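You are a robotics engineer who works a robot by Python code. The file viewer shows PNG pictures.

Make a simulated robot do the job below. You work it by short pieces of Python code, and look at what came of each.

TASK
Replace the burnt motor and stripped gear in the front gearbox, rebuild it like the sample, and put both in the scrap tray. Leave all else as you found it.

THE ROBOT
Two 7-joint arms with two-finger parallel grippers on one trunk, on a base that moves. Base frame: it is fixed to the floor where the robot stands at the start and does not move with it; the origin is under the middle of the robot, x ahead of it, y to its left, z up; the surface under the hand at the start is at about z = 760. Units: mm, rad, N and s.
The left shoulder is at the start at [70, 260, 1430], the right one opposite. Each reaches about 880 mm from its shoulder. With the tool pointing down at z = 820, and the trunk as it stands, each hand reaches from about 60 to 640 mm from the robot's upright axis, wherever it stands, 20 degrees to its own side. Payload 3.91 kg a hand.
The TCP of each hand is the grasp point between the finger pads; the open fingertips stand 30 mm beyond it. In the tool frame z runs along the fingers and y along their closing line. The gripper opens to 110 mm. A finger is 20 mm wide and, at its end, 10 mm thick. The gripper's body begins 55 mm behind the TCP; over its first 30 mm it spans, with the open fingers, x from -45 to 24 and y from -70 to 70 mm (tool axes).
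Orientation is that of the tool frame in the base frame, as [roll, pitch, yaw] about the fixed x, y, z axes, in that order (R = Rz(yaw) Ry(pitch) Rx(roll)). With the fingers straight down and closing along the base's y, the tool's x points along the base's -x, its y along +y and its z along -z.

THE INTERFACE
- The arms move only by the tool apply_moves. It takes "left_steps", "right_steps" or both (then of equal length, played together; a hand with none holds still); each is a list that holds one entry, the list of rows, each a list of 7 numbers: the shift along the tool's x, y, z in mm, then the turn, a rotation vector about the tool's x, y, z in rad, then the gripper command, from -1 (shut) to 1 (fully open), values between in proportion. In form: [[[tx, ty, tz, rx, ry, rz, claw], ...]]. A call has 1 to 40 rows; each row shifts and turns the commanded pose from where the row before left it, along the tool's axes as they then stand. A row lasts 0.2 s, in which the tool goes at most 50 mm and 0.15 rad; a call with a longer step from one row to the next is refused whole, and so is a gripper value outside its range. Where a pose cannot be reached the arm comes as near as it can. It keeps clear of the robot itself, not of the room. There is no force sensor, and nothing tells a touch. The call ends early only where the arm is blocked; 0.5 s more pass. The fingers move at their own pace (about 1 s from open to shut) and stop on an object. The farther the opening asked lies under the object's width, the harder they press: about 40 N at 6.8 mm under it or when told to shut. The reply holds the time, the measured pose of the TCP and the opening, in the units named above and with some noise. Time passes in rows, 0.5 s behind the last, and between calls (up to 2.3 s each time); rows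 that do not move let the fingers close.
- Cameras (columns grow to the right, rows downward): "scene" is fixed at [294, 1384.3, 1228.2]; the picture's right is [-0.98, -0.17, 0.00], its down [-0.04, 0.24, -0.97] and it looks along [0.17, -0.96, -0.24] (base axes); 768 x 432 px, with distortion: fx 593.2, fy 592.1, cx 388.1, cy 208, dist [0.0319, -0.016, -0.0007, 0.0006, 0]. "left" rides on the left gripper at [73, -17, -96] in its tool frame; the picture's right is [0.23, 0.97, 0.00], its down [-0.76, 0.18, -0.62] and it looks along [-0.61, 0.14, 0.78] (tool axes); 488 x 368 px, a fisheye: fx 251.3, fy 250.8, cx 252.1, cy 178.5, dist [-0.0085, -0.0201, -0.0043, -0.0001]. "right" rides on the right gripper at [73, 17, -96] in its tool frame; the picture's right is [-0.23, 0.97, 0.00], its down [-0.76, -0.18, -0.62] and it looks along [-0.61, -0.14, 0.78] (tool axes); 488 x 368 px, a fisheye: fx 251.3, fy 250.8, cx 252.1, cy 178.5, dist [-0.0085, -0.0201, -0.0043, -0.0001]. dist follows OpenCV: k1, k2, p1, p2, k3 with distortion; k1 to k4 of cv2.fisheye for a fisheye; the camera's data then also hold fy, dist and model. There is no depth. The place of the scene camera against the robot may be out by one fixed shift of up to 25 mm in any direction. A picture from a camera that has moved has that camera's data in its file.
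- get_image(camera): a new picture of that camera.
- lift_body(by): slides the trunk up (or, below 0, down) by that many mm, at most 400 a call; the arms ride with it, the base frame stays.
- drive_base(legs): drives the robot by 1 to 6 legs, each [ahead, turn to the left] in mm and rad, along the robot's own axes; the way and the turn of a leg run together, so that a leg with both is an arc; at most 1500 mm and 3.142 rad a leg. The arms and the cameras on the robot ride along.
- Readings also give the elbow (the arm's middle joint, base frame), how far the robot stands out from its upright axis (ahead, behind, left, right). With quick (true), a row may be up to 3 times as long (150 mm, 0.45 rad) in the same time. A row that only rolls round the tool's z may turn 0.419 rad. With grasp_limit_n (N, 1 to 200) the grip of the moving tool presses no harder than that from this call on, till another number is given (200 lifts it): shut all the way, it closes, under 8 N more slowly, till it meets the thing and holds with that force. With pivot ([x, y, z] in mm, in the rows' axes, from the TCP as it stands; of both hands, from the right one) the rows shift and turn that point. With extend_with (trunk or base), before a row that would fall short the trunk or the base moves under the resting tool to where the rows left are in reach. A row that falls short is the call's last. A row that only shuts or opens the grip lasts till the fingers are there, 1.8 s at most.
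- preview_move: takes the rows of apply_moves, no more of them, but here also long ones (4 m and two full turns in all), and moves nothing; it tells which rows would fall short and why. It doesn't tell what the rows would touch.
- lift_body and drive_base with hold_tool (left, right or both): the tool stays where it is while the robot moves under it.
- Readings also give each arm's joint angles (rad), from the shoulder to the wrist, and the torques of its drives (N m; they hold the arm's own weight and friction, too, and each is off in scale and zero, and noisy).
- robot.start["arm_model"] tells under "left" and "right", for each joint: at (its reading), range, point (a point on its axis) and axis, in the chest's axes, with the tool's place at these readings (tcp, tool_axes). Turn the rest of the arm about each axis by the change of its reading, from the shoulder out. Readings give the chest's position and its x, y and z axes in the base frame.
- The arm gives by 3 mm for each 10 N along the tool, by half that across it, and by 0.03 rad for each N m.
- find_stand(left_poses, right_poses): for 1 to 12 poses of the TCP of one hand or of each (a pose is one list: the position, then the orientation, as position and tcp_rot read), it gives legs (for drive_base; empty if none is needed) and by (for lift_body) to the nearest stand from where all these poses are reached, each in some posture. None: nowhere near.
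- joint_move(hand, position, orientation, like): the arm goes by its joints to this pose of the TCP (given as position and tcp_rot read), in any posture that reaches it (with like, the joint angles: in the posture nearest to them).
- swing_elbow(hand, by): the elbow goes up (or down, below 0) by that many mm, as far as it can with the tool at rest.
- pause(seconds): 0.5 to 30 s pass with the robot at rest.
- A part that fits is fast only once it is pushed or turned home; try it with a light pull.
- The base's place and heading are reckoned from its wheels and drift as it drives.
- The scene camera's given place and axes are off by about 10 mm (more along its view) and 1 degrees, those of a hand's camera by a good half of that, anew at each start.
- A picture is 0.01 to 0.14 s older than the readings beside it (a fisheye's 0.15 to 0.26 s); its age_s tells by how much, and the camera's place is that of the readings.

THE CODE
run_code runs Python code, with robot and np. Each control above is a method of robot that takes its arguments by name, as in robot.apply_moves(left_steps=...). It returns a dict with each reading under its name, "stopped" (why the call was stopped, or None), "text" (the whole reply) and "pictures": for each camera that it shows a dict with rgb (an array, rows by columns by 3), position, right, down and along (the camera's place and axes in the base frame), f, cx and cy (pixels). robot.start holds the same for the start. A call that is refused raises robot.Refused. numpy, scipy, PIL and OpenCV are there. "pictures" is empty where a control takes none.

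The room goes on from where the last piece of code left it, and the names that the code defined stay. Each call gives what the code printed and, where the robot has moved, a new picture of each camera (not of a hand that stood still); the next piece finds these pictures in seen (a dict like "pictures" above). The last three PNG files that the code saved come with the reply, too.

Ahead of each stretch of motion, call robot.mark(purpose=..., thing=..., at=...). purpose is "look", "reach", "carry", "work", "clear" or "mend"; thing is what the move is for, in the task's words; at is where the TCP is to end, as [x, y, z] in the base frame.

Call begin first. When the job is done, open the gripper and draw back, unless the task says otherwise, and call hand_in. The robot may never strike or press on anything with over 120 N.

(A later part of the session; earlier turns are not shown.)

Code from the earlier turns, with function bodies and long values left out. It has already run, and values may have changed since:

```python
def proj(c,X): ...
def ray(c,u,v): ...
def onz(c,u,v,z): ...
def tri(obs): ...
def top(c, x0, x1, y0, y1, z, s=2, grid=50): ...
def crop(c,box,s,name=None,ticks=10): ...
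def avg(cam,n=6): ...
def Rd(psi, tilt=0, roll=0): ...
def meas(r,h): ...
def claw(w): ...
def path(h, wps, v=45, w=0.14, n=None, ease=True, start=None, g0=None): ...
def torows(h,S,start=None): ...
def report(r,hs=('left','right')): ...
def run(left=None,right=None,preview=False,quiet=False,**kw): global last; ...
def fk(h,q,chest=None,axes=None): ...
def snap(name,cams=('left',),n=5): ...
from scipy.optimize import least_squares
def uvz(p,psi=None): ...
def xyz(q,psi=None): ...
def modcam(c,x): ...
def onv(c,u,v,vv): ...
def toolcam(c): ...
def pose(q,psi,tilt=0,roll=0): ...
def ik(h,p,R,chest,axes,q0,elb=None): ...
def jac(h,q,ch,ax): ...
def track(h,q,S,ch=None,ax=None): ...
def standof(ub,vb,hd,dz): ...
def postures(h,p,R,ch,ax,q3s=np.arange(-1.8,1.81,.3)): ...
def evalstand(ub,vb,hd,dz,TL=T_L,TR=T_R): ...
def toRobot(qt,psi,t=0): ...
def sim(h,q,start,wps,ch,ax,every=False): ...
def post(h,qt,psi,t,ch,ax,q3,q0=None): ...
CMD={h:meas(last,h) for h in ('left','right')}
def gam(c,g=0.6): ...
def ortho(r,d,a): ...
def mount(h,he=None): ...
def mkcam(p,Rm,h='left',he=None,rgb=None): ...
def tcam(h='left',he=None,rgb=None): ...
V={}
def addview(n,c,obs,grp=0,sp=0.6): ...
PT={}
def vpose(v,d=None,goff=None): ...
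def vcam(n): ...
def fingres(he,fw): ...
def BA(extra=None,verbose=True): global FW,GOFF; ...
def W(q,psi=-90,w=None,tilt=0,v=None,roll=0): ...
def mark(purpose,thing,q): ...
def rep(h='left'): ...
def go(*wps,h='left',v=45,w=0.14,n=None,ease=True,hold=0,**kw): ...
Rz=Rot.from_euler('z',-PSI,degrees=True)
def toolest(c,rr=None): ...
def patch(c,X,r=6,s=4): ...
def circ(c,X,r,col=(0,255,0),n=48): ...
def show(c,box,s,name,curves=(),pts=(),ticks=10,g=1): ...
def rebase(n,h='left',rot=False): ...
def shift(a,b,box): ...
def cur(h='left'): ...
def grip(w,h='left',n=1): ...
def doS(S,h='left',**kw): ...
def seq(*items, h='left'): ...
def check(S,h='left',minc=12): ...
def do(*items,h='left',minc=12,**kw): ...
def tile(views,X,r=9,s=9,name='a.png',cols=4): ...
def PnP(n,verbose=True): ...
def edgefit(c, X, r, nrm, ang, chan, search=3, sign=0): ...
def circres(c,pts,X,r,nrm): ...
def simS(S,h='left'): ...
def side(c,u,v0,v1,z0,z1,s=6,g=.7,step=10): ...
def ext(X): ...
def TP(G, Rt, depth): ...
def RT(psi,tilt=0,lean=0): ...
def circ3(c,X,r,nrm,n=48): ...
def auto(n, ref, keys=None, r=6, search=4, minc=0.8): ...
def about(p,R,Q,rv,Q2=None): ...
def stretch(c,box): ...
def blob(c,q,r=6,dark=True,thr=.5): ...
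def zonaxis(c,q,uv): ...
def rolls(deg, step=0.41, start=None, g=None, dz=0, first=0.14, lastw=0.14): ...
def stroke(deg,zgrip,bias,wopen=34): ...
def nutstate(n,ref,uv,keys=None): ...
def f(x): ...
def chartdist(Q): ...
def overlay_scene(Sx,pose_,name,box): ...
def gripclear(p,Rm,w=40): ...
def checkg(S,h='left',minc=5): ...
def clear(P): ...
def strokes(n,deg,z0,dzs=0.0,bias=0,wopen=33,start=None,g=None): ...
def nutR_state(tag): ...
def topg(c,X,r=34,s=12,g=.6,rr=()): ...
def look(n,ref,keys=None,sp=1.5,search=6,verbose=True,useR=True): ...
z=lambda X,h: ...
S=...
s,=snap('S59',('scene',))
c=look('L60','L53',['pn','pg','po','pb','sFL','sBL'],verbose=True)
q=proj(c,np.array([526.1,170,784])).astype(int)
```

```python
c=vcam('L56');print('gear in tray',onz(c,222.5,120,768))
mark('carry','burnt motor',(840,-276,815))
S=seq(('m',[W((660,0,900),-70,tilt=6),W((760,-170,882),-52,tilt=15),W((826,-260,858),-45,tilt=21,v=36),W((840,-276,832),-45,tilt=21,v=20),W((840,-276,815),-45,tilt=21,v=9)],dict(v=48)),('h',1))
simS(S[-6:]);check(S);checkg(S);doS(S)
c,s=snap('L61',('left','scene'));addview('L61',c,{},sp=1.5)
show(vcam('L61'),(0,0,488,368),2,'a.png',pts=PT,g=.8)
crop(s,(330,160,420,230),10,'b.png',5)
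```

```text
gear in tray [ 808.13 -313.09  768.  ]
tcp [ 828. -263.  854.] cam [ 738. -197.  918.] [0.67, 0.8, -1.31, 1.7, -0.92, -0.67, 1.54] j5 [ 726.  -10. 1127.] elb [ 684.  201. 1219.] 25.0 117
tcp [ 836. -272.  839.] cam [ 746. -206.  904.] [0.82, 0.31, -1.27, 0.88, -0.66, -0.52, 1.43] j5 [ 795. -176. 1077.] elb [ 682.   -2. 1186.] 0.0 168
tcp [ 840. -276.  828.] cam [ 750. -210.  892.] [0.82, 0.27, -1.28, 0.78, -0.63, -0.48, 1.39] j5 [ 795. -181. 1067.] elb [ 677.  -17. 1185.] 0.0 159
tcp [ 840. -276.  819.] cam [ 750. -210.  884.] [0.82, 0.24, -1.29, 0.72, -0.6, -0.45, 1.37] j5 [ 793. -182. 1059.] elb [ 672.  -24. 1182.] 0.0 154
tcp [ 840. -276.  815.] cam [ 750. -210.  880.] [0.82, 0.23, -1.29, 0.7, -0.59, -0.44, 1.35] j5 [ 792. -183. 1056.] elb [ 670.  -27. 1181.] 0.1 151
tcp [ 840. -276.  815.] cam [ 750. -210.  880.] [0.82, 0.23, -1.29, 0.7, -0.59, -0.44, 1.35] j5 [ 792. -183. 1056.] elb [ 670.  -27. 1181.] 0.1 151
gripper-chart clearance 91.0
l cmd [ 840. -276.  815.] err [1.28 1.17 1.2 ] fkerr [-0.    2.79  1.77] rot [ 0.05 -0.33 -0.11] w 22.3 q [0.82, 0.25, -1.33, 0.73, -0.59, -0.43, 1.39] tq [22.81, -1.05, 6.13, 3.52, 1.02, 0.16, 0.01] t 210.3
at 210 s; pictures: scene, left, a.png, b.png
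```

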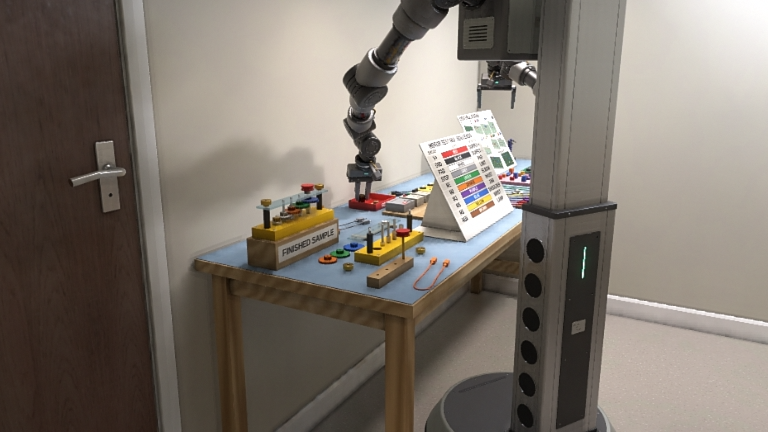

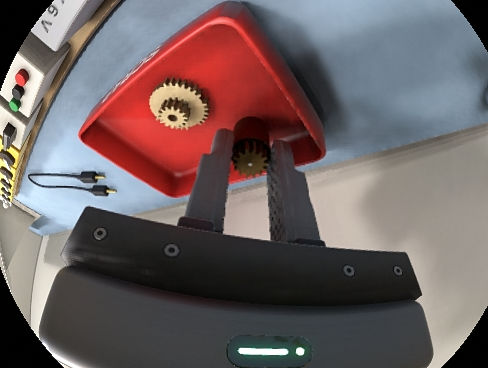

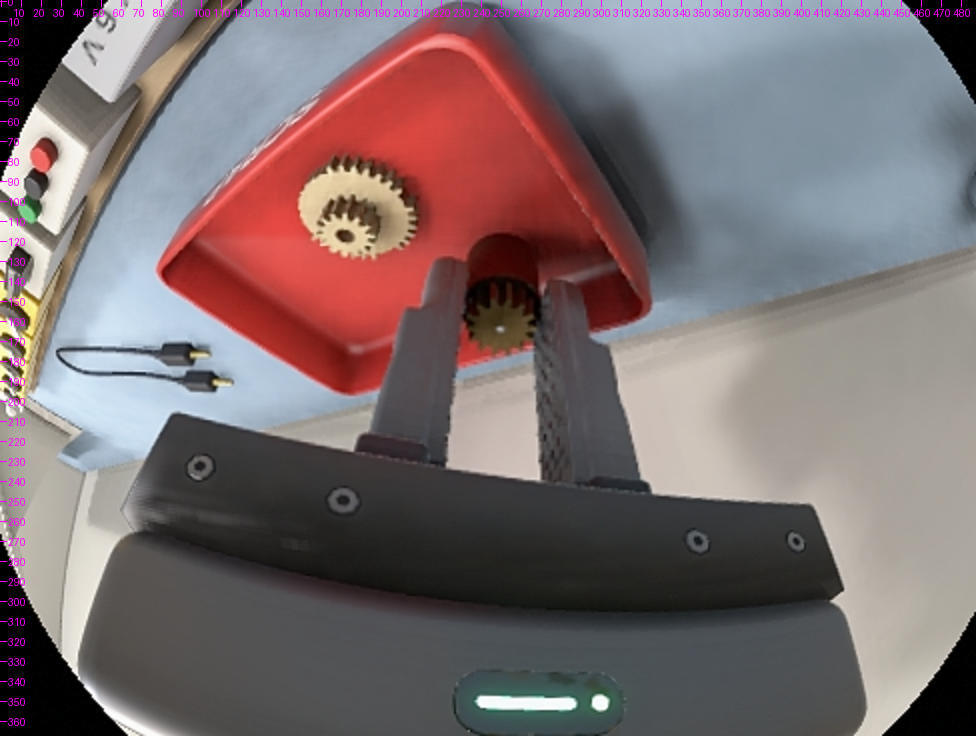

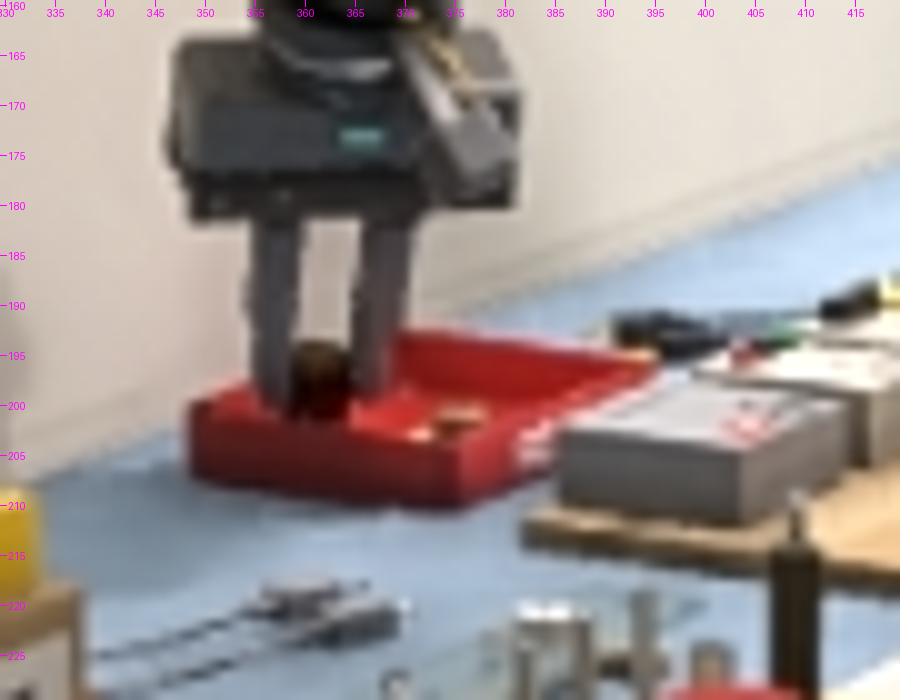

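```python
def wallc(S):
    B=np.array([[x,y,z] for x in (-23.5,23.5) for y in (-55,55) for z in (-53,-99)]+[[-45,y,z] for y in (-22,22) for z in (-58,-99)]+[[45*np.cos(a),45*np.sin(a),-130] for a in np.arange(0,6.3,.4)])
    return np.array([929-(uvz(p)+(Rz*R).apply(B))[:,0].max() for p,R,g in S])
def TPx(G,Rt,depth=0,x=0):
    return xyz(np.array(G)-Rt.apply([x,0,30-depth])),Rz.inv()*Rt
MPSI,MT=-3,16
Rm_=RT(MPSI,MT)
Gm=np.array([893.5,-99.5,783.2])
pre=TPx(Gm+[-6,0,32],Rm_,0,3);fin=TPx(Gm,Rm_,0,3);print(uvz(pre[0]),uvz(fin[0]),wallc([(*pre,0),(*fin,0)]))
mark('clear','burnt motor',(832,-266,850))
do(('m',[W((840,-276,813.3),-45,tilt=21)]),('g',36),('h',1),('m',[W((830,-266,846),-45,tilt=21)],dict(v=32)))
mark('reach','spare motor',uvz(fin[0]))
S=seq(('m',[W((835,-200,866),-28,40,tilt=19),W((860,-115,862),-6,42,tilt=16.5),(*pre,claw(42),18)],dict(v=42)),('h',1))
simS(S);print(wallc(S));check(S);checkg(S);doS(S)
c,s=snap('L62',('left','scene'));addview('L62',c,{},sp=1.5)
show(vcam('L62'),(0,0,488,368),2,'a.png',pts=PT,g=.8)
crop(s,(310,150,420,240),9,'b.png',5)
```

```text
[882.12 -99.22 844.86] [888.12 -99.22 812.86] [18.49 12.49]
l cmd [ 830. -266.  846.] err [ 0.44 -1.48  0.7 ] fkerr [0.2  3.47 1.49] rot [-0.08 -0.17  0.23] w 36.3 q [0.83, 0.36, -1.32, 0.98, -0.68, -0.55, 1.51] tq [22.94, -0.81, 8.05, 3.96, 0.83, -0.02, -0.01] t 212.3
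tcp [ 831. -251.  850.] cam [ 737. -192.  916.] [0.82, 0.38, -1.29, 1.02, -0.7, -0.59, 1.57] j5 [ 792. -160. 1089.] elb [ 691.   25. 1190.] 0.0 181
tcp [ 833. -222.  859.] cam [ 733. -176.  927.] [0.79, 0.45, -1.23, 1.12, -0.76, -0.67, 1.71] j5 [ 795. -139. 1098.] elb [ 693.   51. 1190.] 0.0 188
tcp [ 837. -192.  866.] cam [ 733. -160.  935.] [0.76, 0.5, -1.18, 1.18, -0.82, -0.73, 1.84] j5 [ 799. -118. 1105.] elb [ 693.   72. 1189.] 0.0 195
tcp [ 846. -163.  864.] cam [ 739. -145.  935.] [0.73, 0.53, -1.13, 1.19, -0.86, -0.75, 1.94] j5 [ 807.  -97. 1105.] elb [ 691.   88. 1189.] 0.0 201
tcp [ 855. -133.  863.] cam [ 747. -130.  935.] [0.71, 0.57, -1.08, 1.18, -0.89, -0.77, 2.03] j5 [ 816.  -77. 1105.] elb [ 690.  102. 1189.] 0.0 209
tcp [ 864. -112.  859.] cam [ 758. -119.  932.] [0.7, 0.58, -1.05, 1.15, -0.9, -0.76, 2.08] j5 [ 825.  -61. 1102.] elb [ 689.  109. 1189.] 0.1 215
tcp [ 876. -103.  849.] cam [ 771. -113.  923.] [0.71, 0.57, -1.05, 1.07, -0.86, -0.73, 2.04] j5 [ 833.  -55. 1094.] elb [ 690.  104. 1189.] 0.0 216
tcp [882. -99. 845.] cam [ 777. -111.  919.] [0.71, 0.56, -1.05, 1.03, -0.84, -0.71, 2.03] j5 [ 837.  -52. 1090.] elb [ 690.  102. 1189.] 0.0 216
tcp [882. -99. 845.] cam [ 777. -111.  919.] [0.71, 0.56, -1.05, 1.03, -0.84, -0.71, 2.03] j5 [ 837.  -52. 1090.] elb [ 690.  102. 1189.] 0.0 216
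[59.07 61.59 60.54 52.39 44.74 35.87 24.28 18.49 18.49]
gripper-chart clearance 180.0
l cmd [882.12 -99.22 844.86] err [-0.29 -0.08  0.14] fkerr [-0.41  2.47  0.88] rot [-0.23 -0.14  0.33] w 41.2 q [0.71, 0.57, -1.06, 1.04, -0.84, -0.7, 2.04] tq [19.93, 2.84, 8.46, 4.84, 0.62, -0.19, 0.16] t 214.4
at 214 s; pictures: scene, left, a.png, b.png
```

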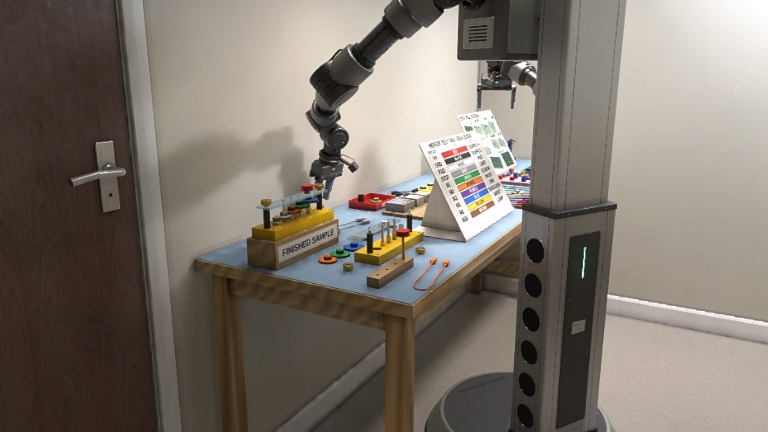

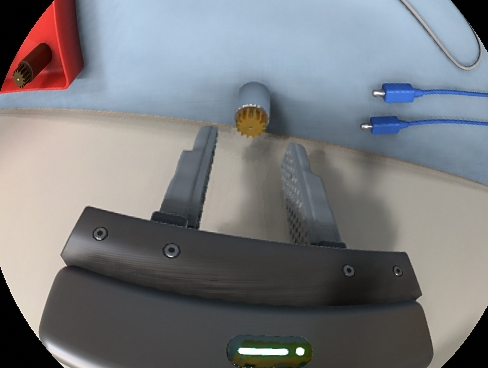

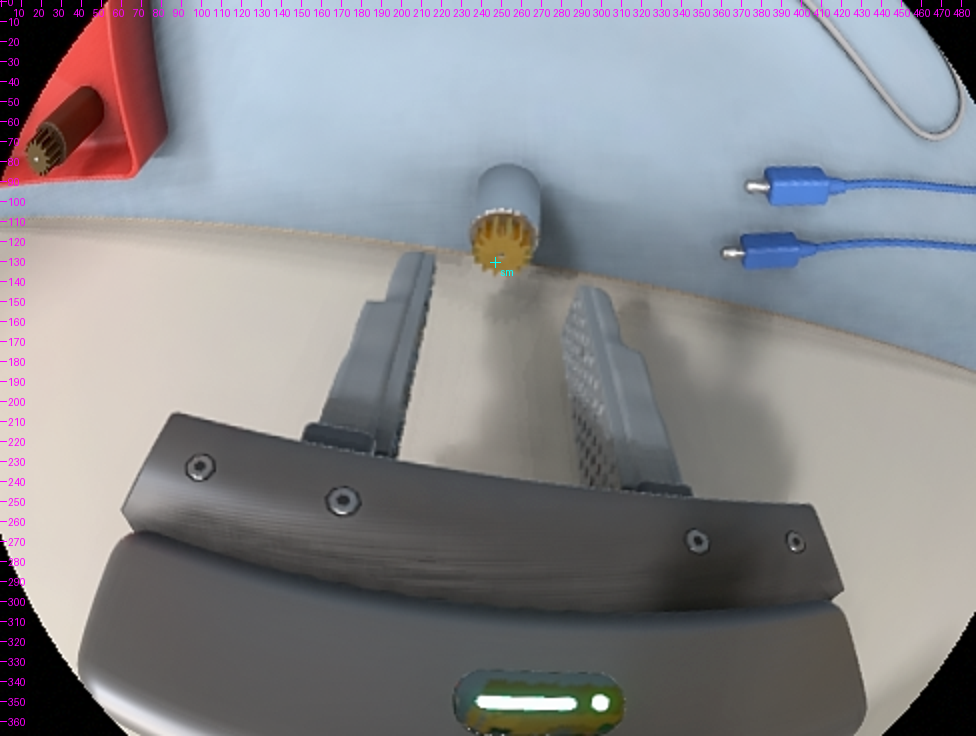

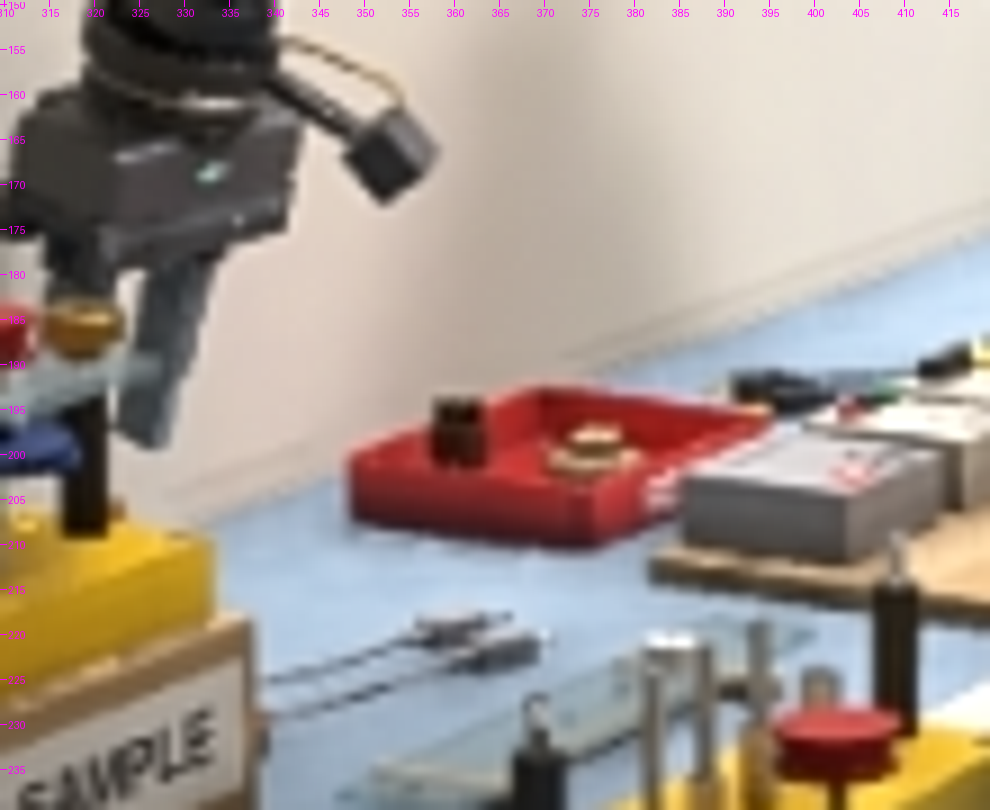

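```python
c=vcam('L62');print(vpose(V['L62'])[0])
X=onz(c,250.3,126.6,797.5);print(X)
show(c,(225,72,285,145),14,'a.png',[circ(c,[*X[:2],760],12.1),circ(c,[*X[:2],787],12.1),circ(c,X,9.85)],g=.9,ticks=5)
show(c,(225,72,285,145),14,'b.png',g=1.3,ticks=5)
print(tri([(c,250.3,126.6),(vcam('L34'),445.2,264.5),(vcam('L56'),465.3,139),(vcam('L54'),464.5,139.5)]))
```

```text
[882.25 -97.69 845.47]
[890.66 -99.51 797.5 ]
(array([ 891.79, -100.18,  798.47]), [1.64, 0.36, 0.69, 0.86])
at 214 s; pictures: a.png, b.png
```

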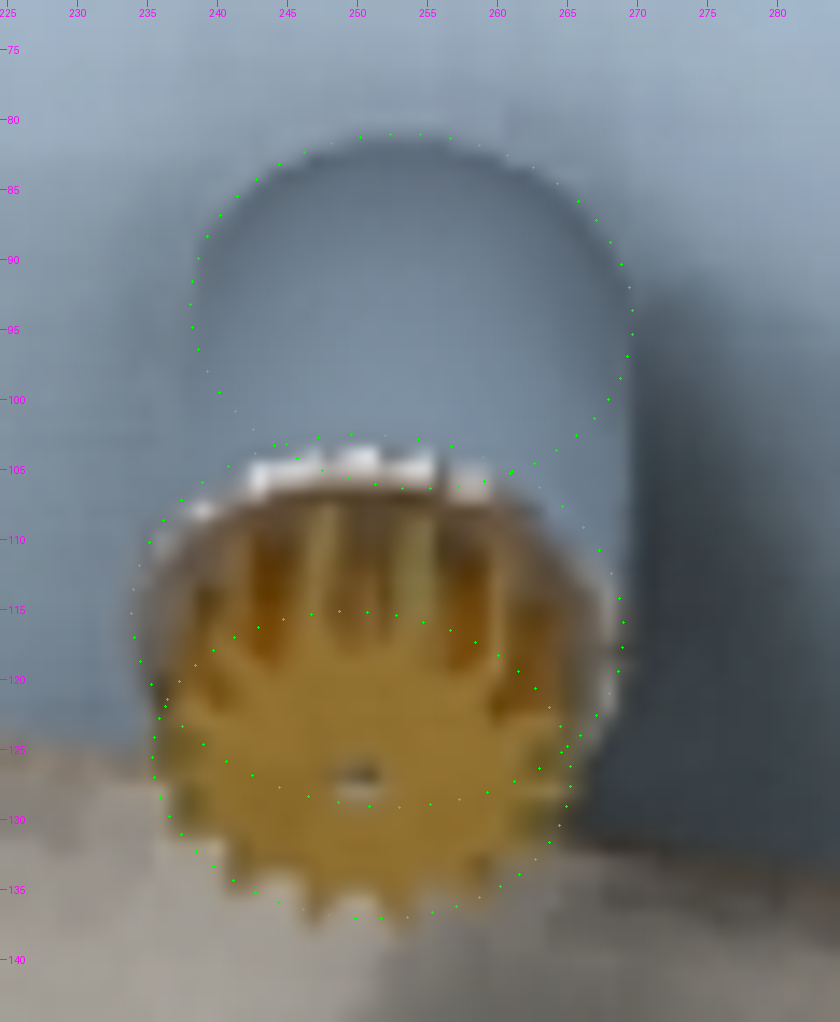

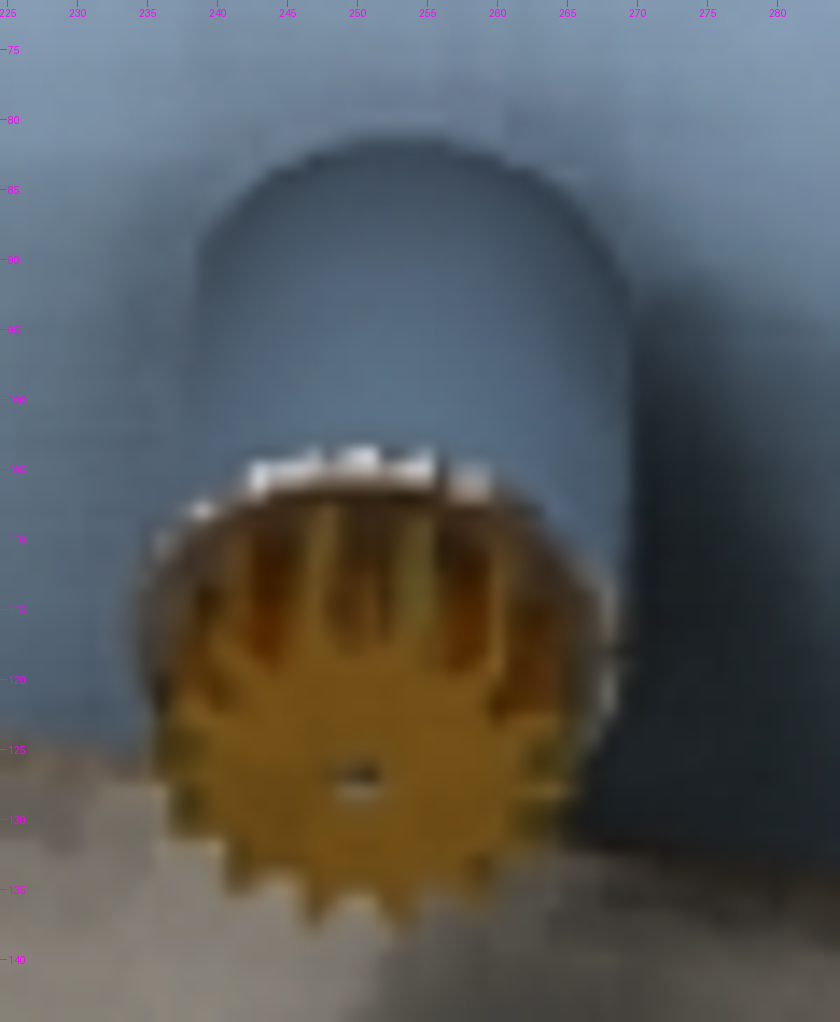

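```python
Gm=np.array([890.7,-100.8,783.3])
fin=TPx(Gm,Rm_,0,3)
S=seq(('m',[(*fin,claw(37))],dict(v=10)),('h',1));print(wallc(S));check(S);doS(S)
c,=snap('L63');addview('L63',c,{},sp=1.5);c=vcam('L63');print(vpose(V['L63'])[0],vpose(V['L63'])[0]-cur())
X=np.array([890.6,-99.5,798]);print(proj(c,X))
show(c,(205,95,305,185),10,'a.png',[circ(c,[*X[:2],760],12),circ(c,[*X[:2],787.5],12),circ(c,X,9.85)],g=.9,ticks=5)
```

```text
[18.09 17.29 16.49 15.69 15.29 15.29]
l cmd [ 885.32 -100.52  812.96] err [-0.13 -1.06  0.64] fkerr [-1.66  1.59  1.81] rot [-0.25 -0.01  0.18] w 37.6 q [0.7, 0.51, -1.1, 0.89, -0.74, -0.64, 1.95] tq [19.97, 2.97, 6.68, 4.46, 0.58, -0.2, 0.14] t 215.8
[884.69 -99.99 814.58] [-0.63  0.53  1.62]
[251.01 161.35]
at 216 s; pictures: scene, left, a.png
```

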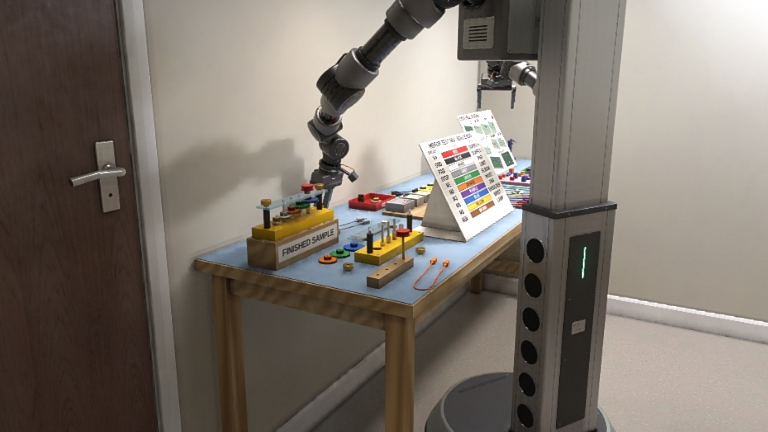

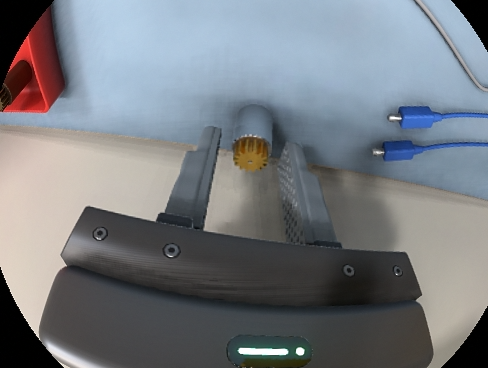

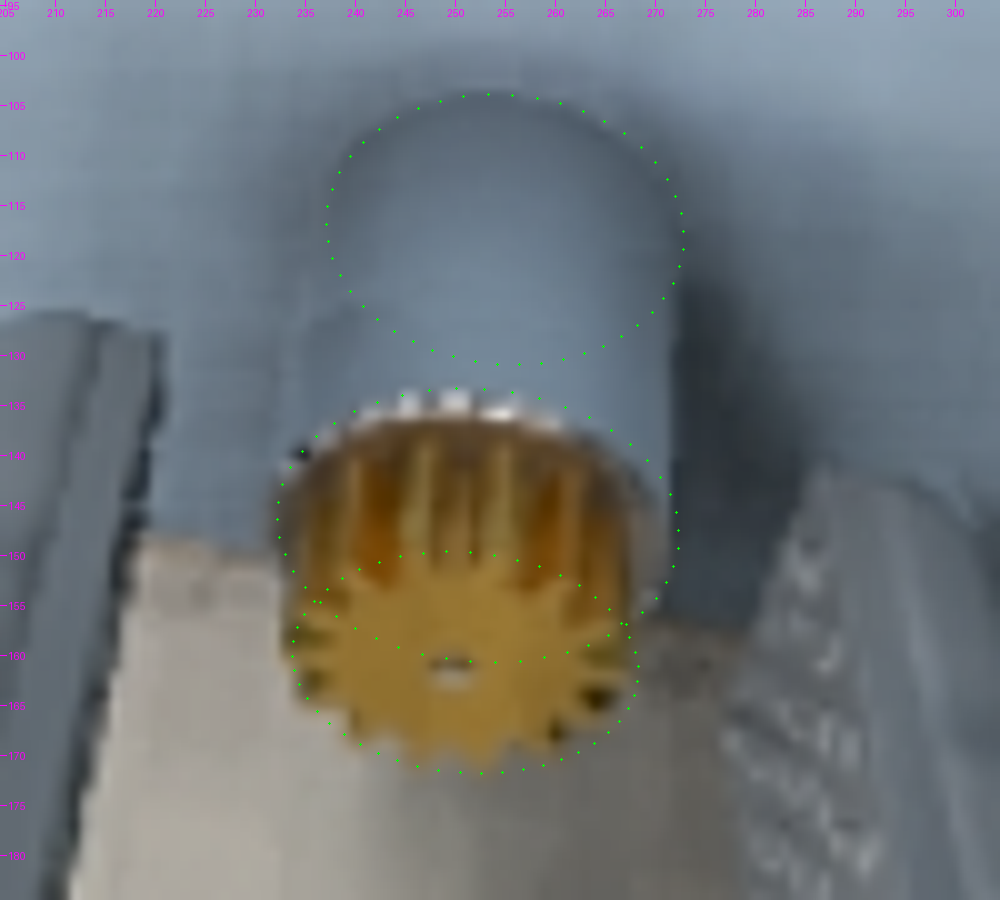

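```python
fin=TPx(Gm+[0.3,0,-1.4],Rm_,0,3)
do(('m',[(*fin,claw(33))],dict(v=10)),('g',0),('h',1))
c,=snap('L64');addview('L64',c,{},sp=1.5);c=vcam('L64');print(vpose(V['L64'])[0],vpose(V['L64'])[0]-cur())
show(c,(205,95,305,185),10,'a.png',[circ(c,[*X[:2],760],12),circ(c,[*X[:2],787.5],12),circ(c,X,9.85)],g=.9,ticks=5)
MFIN=CMD['left']
```

```text
l cmd [ 885.62 -100.52  811.56] err [-0.57 -1.63  0.24] fkerr [-0.85  2.83  0.73] rot [-0.1  -0.09  0.29] w 22.3 q [0.7, 0.51, -1.1, 0.88, -0.73, -0.63, 1.94] tq [20.13, 2.8, 6.76, 4.08, 0.48, -0.12, 0.03] t 217.4
[885.19 -99.32 812.08] [-0.43  1.2   0.51]
at 217 s; pictures: scene, left, a.png
```

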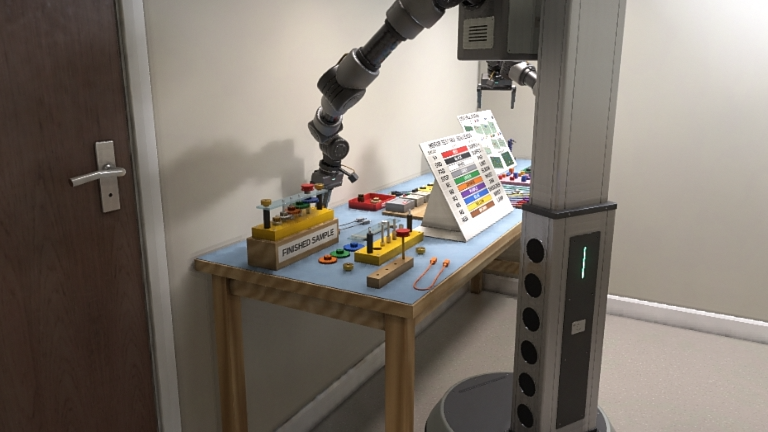

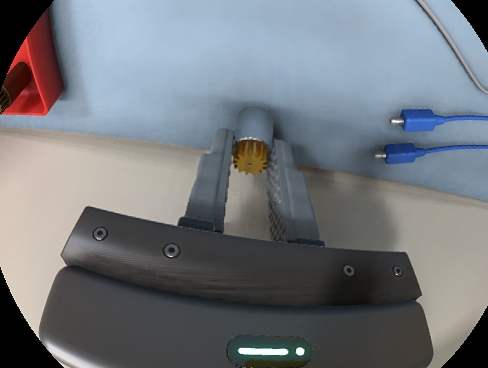

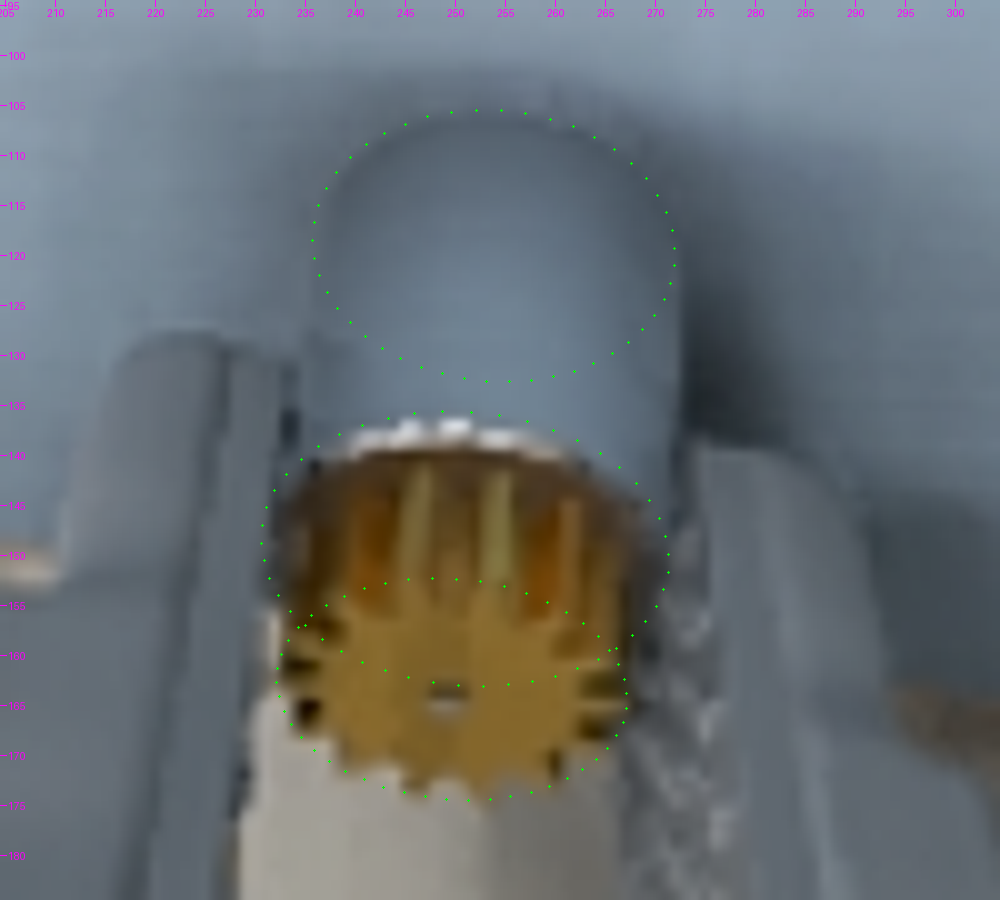

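```python
p,R=vpose(V['L64']);c=vcam('L64')
Tm=onz(c,249.2,164.3,798.0);print(Tm)
mtopT=R.T@(Tm-p);maxT=R.T@np.array([0,0,1.]);mbotT=mtopT-38*maxT;print(mtopT,mbotT,maxT)
Ri=RT(-90,MT)
def MP(B,Rt=Ri): return xyz(np.array(B)-Rt.apply(mbotT)),Rz.inv()*Rt
SOCK=np.array([526.1,170.0,784.])
mark('carry','spare motor',uvz(MP(SOCK+[0,0,-20.5])[0]))
S=seq(('m',[(*MP([889,-100,775],Rm_),None,12),(*MP([872,-96,805],RT(-5,MT)),None,28),(*MP([780,-60,842],RT(-30,MT)),None),(*MP([660,20,864],RT(-65,MT)),None),(*MP([585,135,864],RT(-88,MT)),None),(*MP([527,170.8,856]),None,34),(*MP([527,170.8,815]),None,16),(*MP([527,170.8,792]),None,8)],dict(v=46)),('h',1))
simS(S[::2]);print(wallc(S).min());check(S);checkg(S);doS(S)
c=look('L65','L57',['pn','pg','po','pb','sFL','sBL'])
show(c,(0,0,488,368),2,'a.png',[circ(c,SOCK,12.3)],pts=PT,g=.8)
```

```text
[890.91 -99.7  798.  ]
[-1.64 -0.07 15.11] [ 8.84  0.   51.64] [-0.28 -0.   -0.96]
tcp [ 885. -100.  817.] cam [ 780. -112.  891.] [0.71, 0.51, -1.09, 0.89, -0.74, -0.64, 1.95] j5 [ 834.  -54. 1064.] elb [ 685.   84. 1181.] 0.1 201
tcp [868. -96. 854.] cam [ 762. -104.  928.] [0.69, 0.6, -1.05, 1.14, -0.88, -0.74, 2.07] j5 [ 828.  -46. 1099.] elb [ 688.  118. 1190.] 0.0 220
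tcp [813. -73. 879.] cam [709. -54. 953.] [0.62, 0.76, -1.08, 1.49, -0.93, -0.75, 2.03] j5 [ 786.  -13. 1122.] elb [ 680.  180. 1202.] 0.0 187
tcp [757. -45. 897.] cam [662.   2. 971.] [0.55, 0.91, -1.13, 1.76, -0.89, -0.74, 1.88] j5 [ 743.   27. 1140.] elb [ 669.  233. 1222.] 0.0 150
tcp [705.  -8. 907.] cam [626.  63. 981.] [0.46, 1.05, -1.18, 1.94, -0.76, -0.7, 1.62] j5 [ 702.   75. 1148.] elb [ 653.  281. 1247.] 0.0 135
tcp [653.  33. 916.] cam [596. 122. 990.] [0.36, 1.19, -1.22, 2.07, -0.6, -0.65, 1.3] j5 [ 662.  126. 1155.] elb [ 634.  323. 1278.] 0.0 134
tcp [605. 109. 916.] cam [573. 209. 990.] [0.17, 1.37, -1.3, 2.11, -0.31, -0.5, 0.86] j5 [ 619.  206. 1157.] elb [ 610.  365. 1329.] 0.0 185
tcp [553. 161. 912.] cam [534. 265. 986.] [0.01, 1.44, -1.4, 2.11, -0.04, -0.43, 0.57] j5 [ 569.  259. 1155.] elb [ 596.  381. 1352.] 0.1 227
tcp [527. 177. 891.] cam [510. 281. 965.] [-0.06, 1.4, -1.44, 2.05, 0.08, -0.41, 0.48] j5 [ 541.  275. 1135.] elb [ 587.  382. 1338.] 0.0 241
tcp [527. 177. 864.] cam [510. 281. 938.] [-0.06, 1.34, -1.44, 1.96, 0.08, -0.38, 0.48] j5 [ 540.  273. 1108.] elb [ 583.  377. 1314.] 0.0 242
tcp [527. 177. 848.] cam [510. 281. 922.] [-0.06, 1.3, -1.44, 1.91, 0.07, -0.37, 0.48] j5 [ 540.  273. 1093.] elb [ 580.  374. 1301.] 0.0 242
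tcp [527. 177. 844.] cam [510. 281. 918.] [-0.06, 1.29, -1.44, 1.9, 0.07, -0.36, 0.48] j5 [ 540.  272. 1090.] elb [ 579.  373. 1298.] 0.0 242
15.869985282662242
gripper-chart clearance 105.0
l cmd [527.   176.54 844.08] err [ 0.87 -1.15  0.42] fkerr [-1.3   0.3  -1.24] rot [-0.21 -0.26  0.16] w 22.3 q [-0.05, 1.29, -1.47, 1.89, 0.1, -0.36, 0.47] tq [-0.9, 9.44, 0.96, 4.64, 0.47, 0.18, 0.02] t 222.2
L65 pose [526.3  175.5  844.32] d [-0.37 -0.48  0.98  0.18 -1.31 -2.22] res {'pn': [-0.1, -0.6], 'pb': [-0.0, 0.5], 'pg': [-0.0, 0.3], 'sFL': [-0.2, -0.4], 'sBL': [0.5, -0.5], 'po': [-0.2, 0.2]}
L65 true [526.3  175.5  844.32] true-cmd [-0.7  -1.04  0.25] rot [-0.14 -0.19 -0.03] nobs 6
at 222 s; pictures: scene, left, a.png
```

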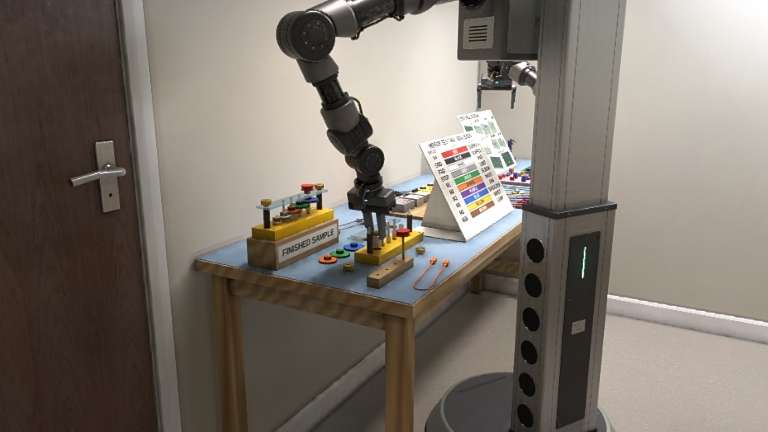

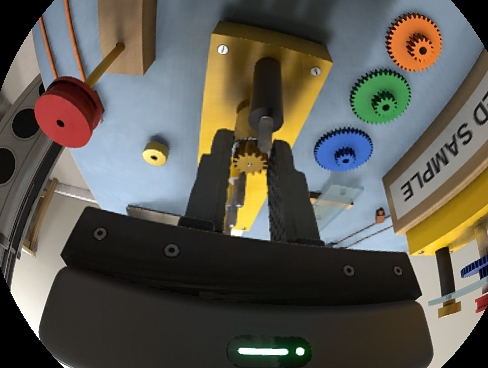

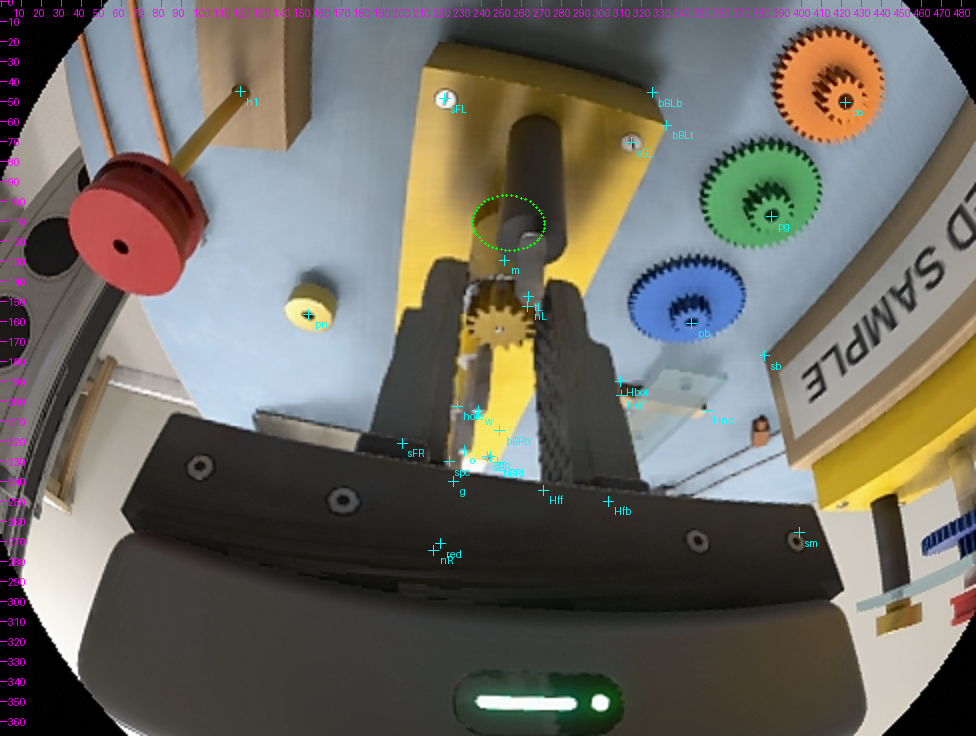

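```python
show(vcam('L65'),(215,85,295,185),9,'a.png',g=.7,ticks=5)
show(vcam('L65'),(225,190,265,240),14,'b.png',g=.7,ticks=5,pts={k:PT[k] for k in ['w','o','sBR']})
show(vcam('L65'),(205,15,340,85),8,'c.png',g=.7,ticks=5,pts={k:PT[k] for k in ['sFL','sBL','bBLt','bBLb']})
print(shift(V['L64']['c'],V['L65']['c'],(238,152,258,172)))
print({n:list(V[n]['obs']) for n in V if int(n[1:].split('_')[0])>=34})
```

```text
(array([-0.26, -0.35], dtype=float32), 0.7109353223777916)
{'L34': ['sBR', 'bBRt', 'bBRb', 'cf', 'Hnb'], 'L35': ['sBR', 'bBRt', 'bBRb', 'cf', 'Hnb'], 'L36': ['o', 'g', 'sFR', 'sBR', 'bBRt', 'cf', 'Hbot', 'Hnf', 'Hnb', 'sb', 'pn'], 'L37': ['o', 'g', 'sFR', 'bBRt', 'cf', 'Hbot', 'Hnf', 'Hnb', 'sb', 'pn'], 'L38': ['o', 'g', 'cf', 'Hbot', 'Hnf', 'Hnb', 'sb'], 'L39': ['o', 'Hbot', 'Hnf', 'Hnb', 'sb', 'pn'], 'L40': ['w', 'o', 'm', 'Hbot'], 'L41': ['w', 'm', 'Hbot'], 'L42': ['bBRt', 'Hbot', 'Hnf', 'Hnb', 'sb', 'pn', 'w', 'sFR', 'sBR', 'spc', 'pb'], 'L43': ['bBRt', 'Hbot', 'Hnf', 'Hnb', 'sb', 'pn', 'w', 'sFR', 'sBR', 'spc', 'pb'], 'L44': ['bBRt', 'Hbot', 'Hnf', 'Hnb', 'sb', 'pn', 'w', 'sBR', 'spc', 'pb'], 'L45': ['Hbot', 'Hnf', 'Hnb', 'sb', 'pn', 'w', 'pb'], 'L46': [], 'L47': ['Hnb', 'sb', 'pn', 'pb', 'm', 'pg'], 'L48': ['Hnb', 'sb', 'pn', 'pb', 'm', 'pg'], 'L49': ['Hnb', 'sb', 'pn', 'pb', 'm', 'pg'], 'L50': [], 'L51': ['pn', 'pb', 'm', 'pg', 'sFL', 'sBL', 'po'], 'L52': ['pn', 'pb', 'm', 'pg', 'sFL', 'sBL', 'po'], 'L53': ['pn', 'pb', 'm', 'pg', 'sFL', 'sBL', 'po'], 'L54': [], 'L55': [], 'L56': [], 'L57': ['pn', 'pb', 'm', 'pg', 'sFL', 'sBL', 'po'], 'L58': ['pn', 'm', 'pg', 'sBL', 'po'], 'L59': ['pn', 'pg', 'sFL', 'sBL', 'po'], 'L60': ['pn', 'pb', 'pg'], 'L61': [], 'L62': [], 'L63': [], 'L64': [], 'L65': ['pn', 'pb', 'pg', 'sFL', 'sBL', 'po']}
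at 222 s; pictures: a.png, b.png, c.png
```

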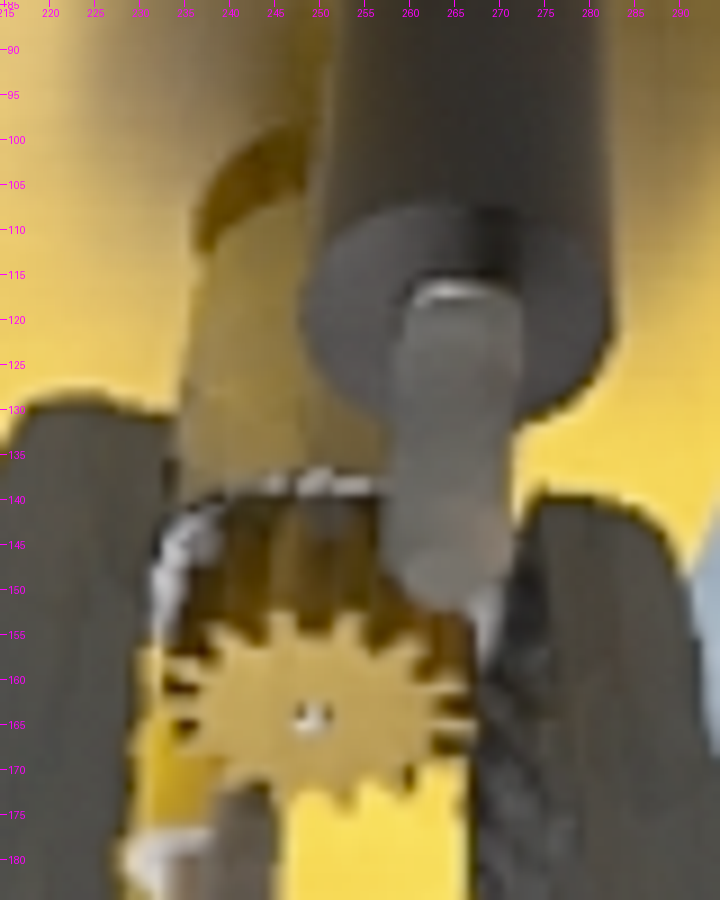

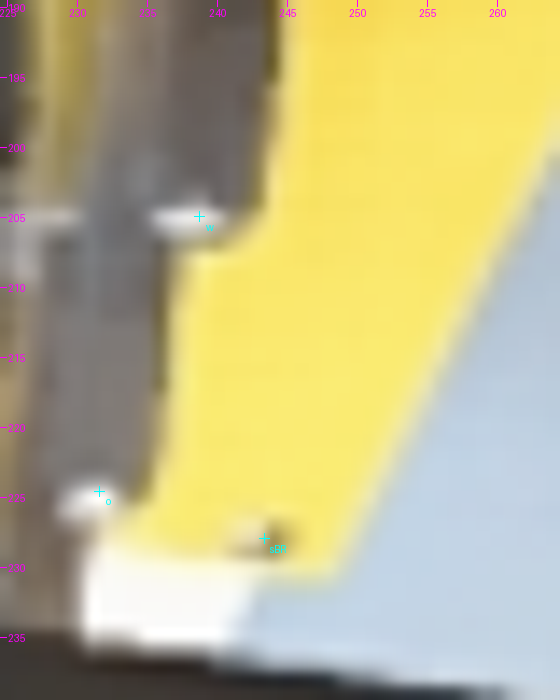

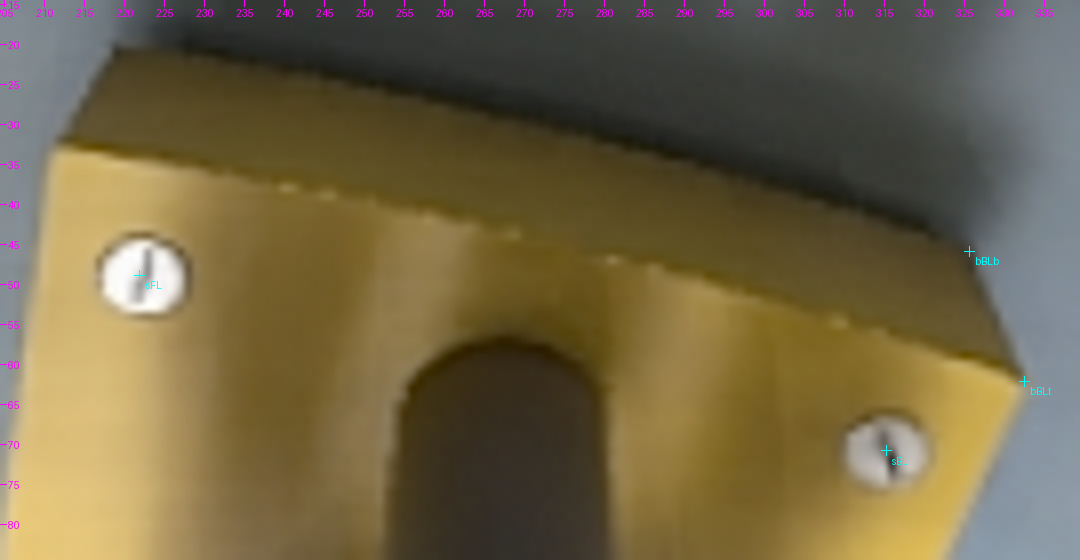

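```python
V['L65']['obs'].update({'w':(238.2,205.2),'o':(231,225.3),'sFL':(222.3,49.0),'sBL':(315.2,71.0),'bBLt':(332.4,62),'bBLb':(325.5,45.3,.7),'tL':(264,147.6,.6)})
for n in ['L47','L48','L49']:
    for k in ['sb','Hnb']: V[n]['obs'].pop(k,None)
V['L60']['obs'].update({'spc':blob(V['L60']['c'],(167,184),4),'sBL':(240.6,5.6,.6)})
def LBA(names,free):
    nv=len(names);x0=np.r_[np.concatenate([V[n]['d'] for n in names]),np.concatenate([PT[k] for k in free])]
    def f(x):
        P=dict(PT);P.update(zip(free,x[6*nv:].reshape(-1,3)));out=[(x[6*nv:]-x0[6*nv:])/3]
        for i,n in enumerate(names):
            v=V[n];d=x[6*i:6*i+6];ks=[k for k in v['obs'] if k in P]
            uv=np.array([v['obs'][k][:2] for k in ks]);sg=np.array([[v['obs'][k][2] if len(v['obs'][k])>2 else .4] for k in ks])
            out+=[d[:3]/v['sp'],d[3:]/1.5,((proj(mkcam(*vpose(v,d),'left'),np.array([P[k] for k in ks]))-uv)/sg).ravel()]
        return np.concatenate(out)
    s=least_squares(f,x0,loss='soft_l1',f_scale=2,max_nfev=15)
    for i,n in enumerate(names): V[n]['d']=s.x[6*i:6*i+6]
    for k,X in zip(free,s.x[6*nv:].reshape(-1,3)): print(k,X,X-PT[k]);PT[k]=X
    print('cost',s.cost,len(s.fun)-len(s.x))
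LBA(['L36','L37','L42','L43','L45','L47','L49','L51','L53','L57','L58','L60','L65'],['pn','pb','pg','po','spc'])
p,R=PnP('L65');c=vcam('L65')
print('motor bottom',p+R@mbotT,'top',p+R@mtopT,'axis',R@maxT)
for n,q in [('L58',(249.7,164.1)),('L57',V['L57']['obs']['m']),('L53',V['L53']['obs']['m']),('L51',V['L51']['obs']['m'])]: print(n,onz(vcam(n),*q[:2],801.6))
print('socket from L60',onz(vcam('L60'),195.2,45.5,784))
show(c,(225,90,275,135),20,'a.png',[circ(c,SOCK,12.3),circ(c,p+R@mbotT,12)],g=.7,ticks=5)
```

```text
pn [444.77  84.6  773.93] [0.37 0.26 1.1 ]
pb [619.33 132.31 774.47] [ 0.49 -0.17 -1.03]
pg [619.96 199.13 774.47] [ 0.49 -0.02 -1.03]
po [619.93 254.32 774.57] [ 0.47  0.32 -0.93]
spc [525.89  39.92 817.13] [0.04 0.1  0.13]
cost 44.54305218138957 200
L65 pose [526.44 175.42 844.19] d [-0.22 -0.56  0.84  0.71 -0.15 -0.25] res {'pn': [-0.4, 0.0], 'pb': [-0.0, 0.1], 'pg': [-0.0, 0.0], 'sFL': [-0.3, -0.2], 'sBL': [0.1, -0.1], 'po': [0.0, -0.1], 'w': [0.2, -0.1], 'o': [0.2, -0.6], 'bBLt': [0.2, 0.3], 'bBLb': [0.2, 0.8], 'tL': [-0.5, 0.4]}
motor bottom [526.56 169.58 792.12] top [526.4  169.66 830.12] axis [-0.  0.  1.]
L58 [526.19 169.61 801.6 ]
L57 [526.21 169.61 801.6 ]
L53 [526.15 169.94 801.6 ]
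L51 [526.23 169.85 801.6 ]
socket from L60 [526.13 170.21 784.  ]
at 222 s; pictures: a.png
```

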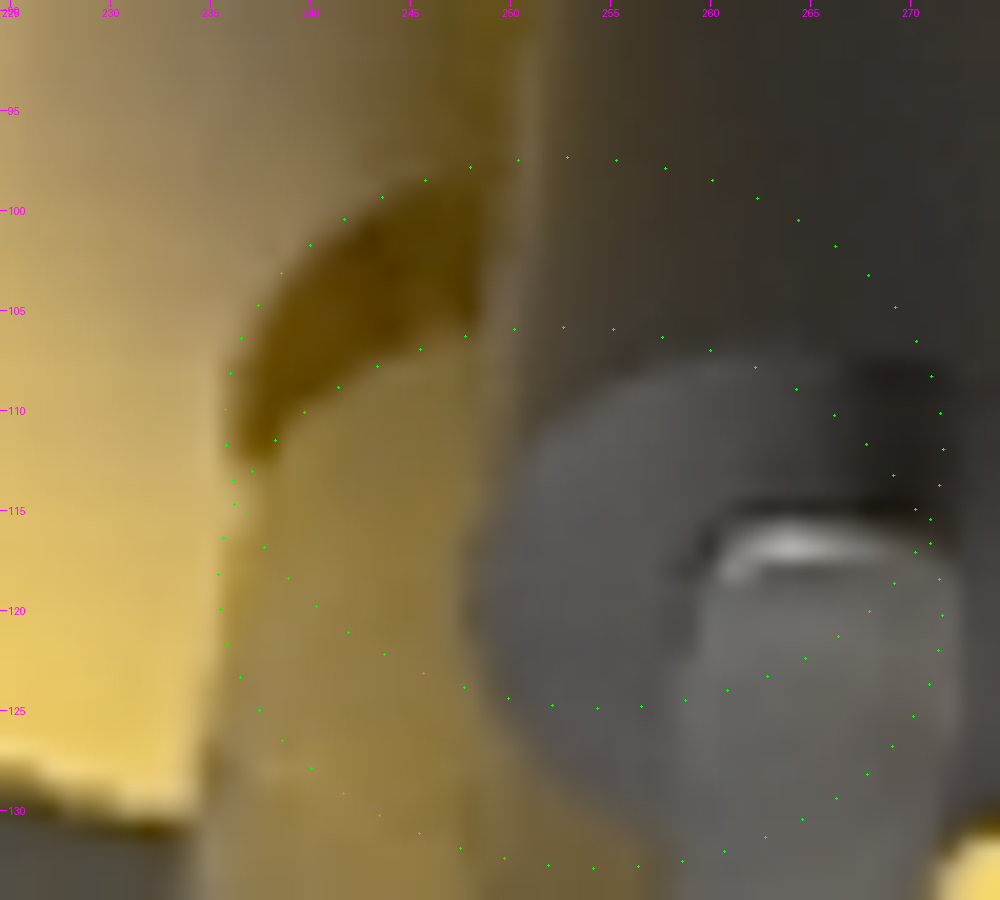

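```python
def nudge(d,v=3,hold=1,width=None,**kw):
    return do(('m',[(xyz(cur()+np.array(d,float)),CMD['left'][1],None if width is None else claw(width))],dict(v=v)),('h',hold),**kw)
def mstate(n,ref='L65',keys=('pn','pb','pg','po','sFL','sBL','bBLt','tL')):
    c=look(n,ref,keys,verbose=False);p,R=vpose(V[n]);sh=shift(V['L65']['c'],c,(238,155,255,172))
    print('motor bottom',p+R@mbotT,'top',p+R@mtopT,'axis',R@maxT,'in-hand shift',sh)
    show(c,(215,85,295,185),9,'a.png',[circ(c,SOCK,12.3)],g=.7,ticks=5);return c
nudge((-0.3,0.3,-6.6))
c=mstate('L66')
```

```text
l cmd [526.7  176.84 837.48] err [-0.03 -0.99 -0.18] fkerr [-2.87  1.2  -0.81] rot [-0.12 -0.14  0.12] w 22.3 q [-0.05, 1.27, -1.47, 1.87, 0.1, -0.35, 0.47] tq [-0.97, 9.91, 1.3, 5.15, 0.4, 0.13, 0.07] t 223.2
L66 true [526.16 176.04 837.19] true-cmd [-0.54 -0.8  -0.28] rot [-0.14 -0.11  0.05] nobs 7
motor bottom [526.26 170.17 785.13] top [526.11 170.27 823.13] axis [-0.  0.  1.] in-hand shift (array([-0.13, -0.18], dtype=float32), 0.9220029704603113)
at 223 s; pictures: scene, left, a.png
```

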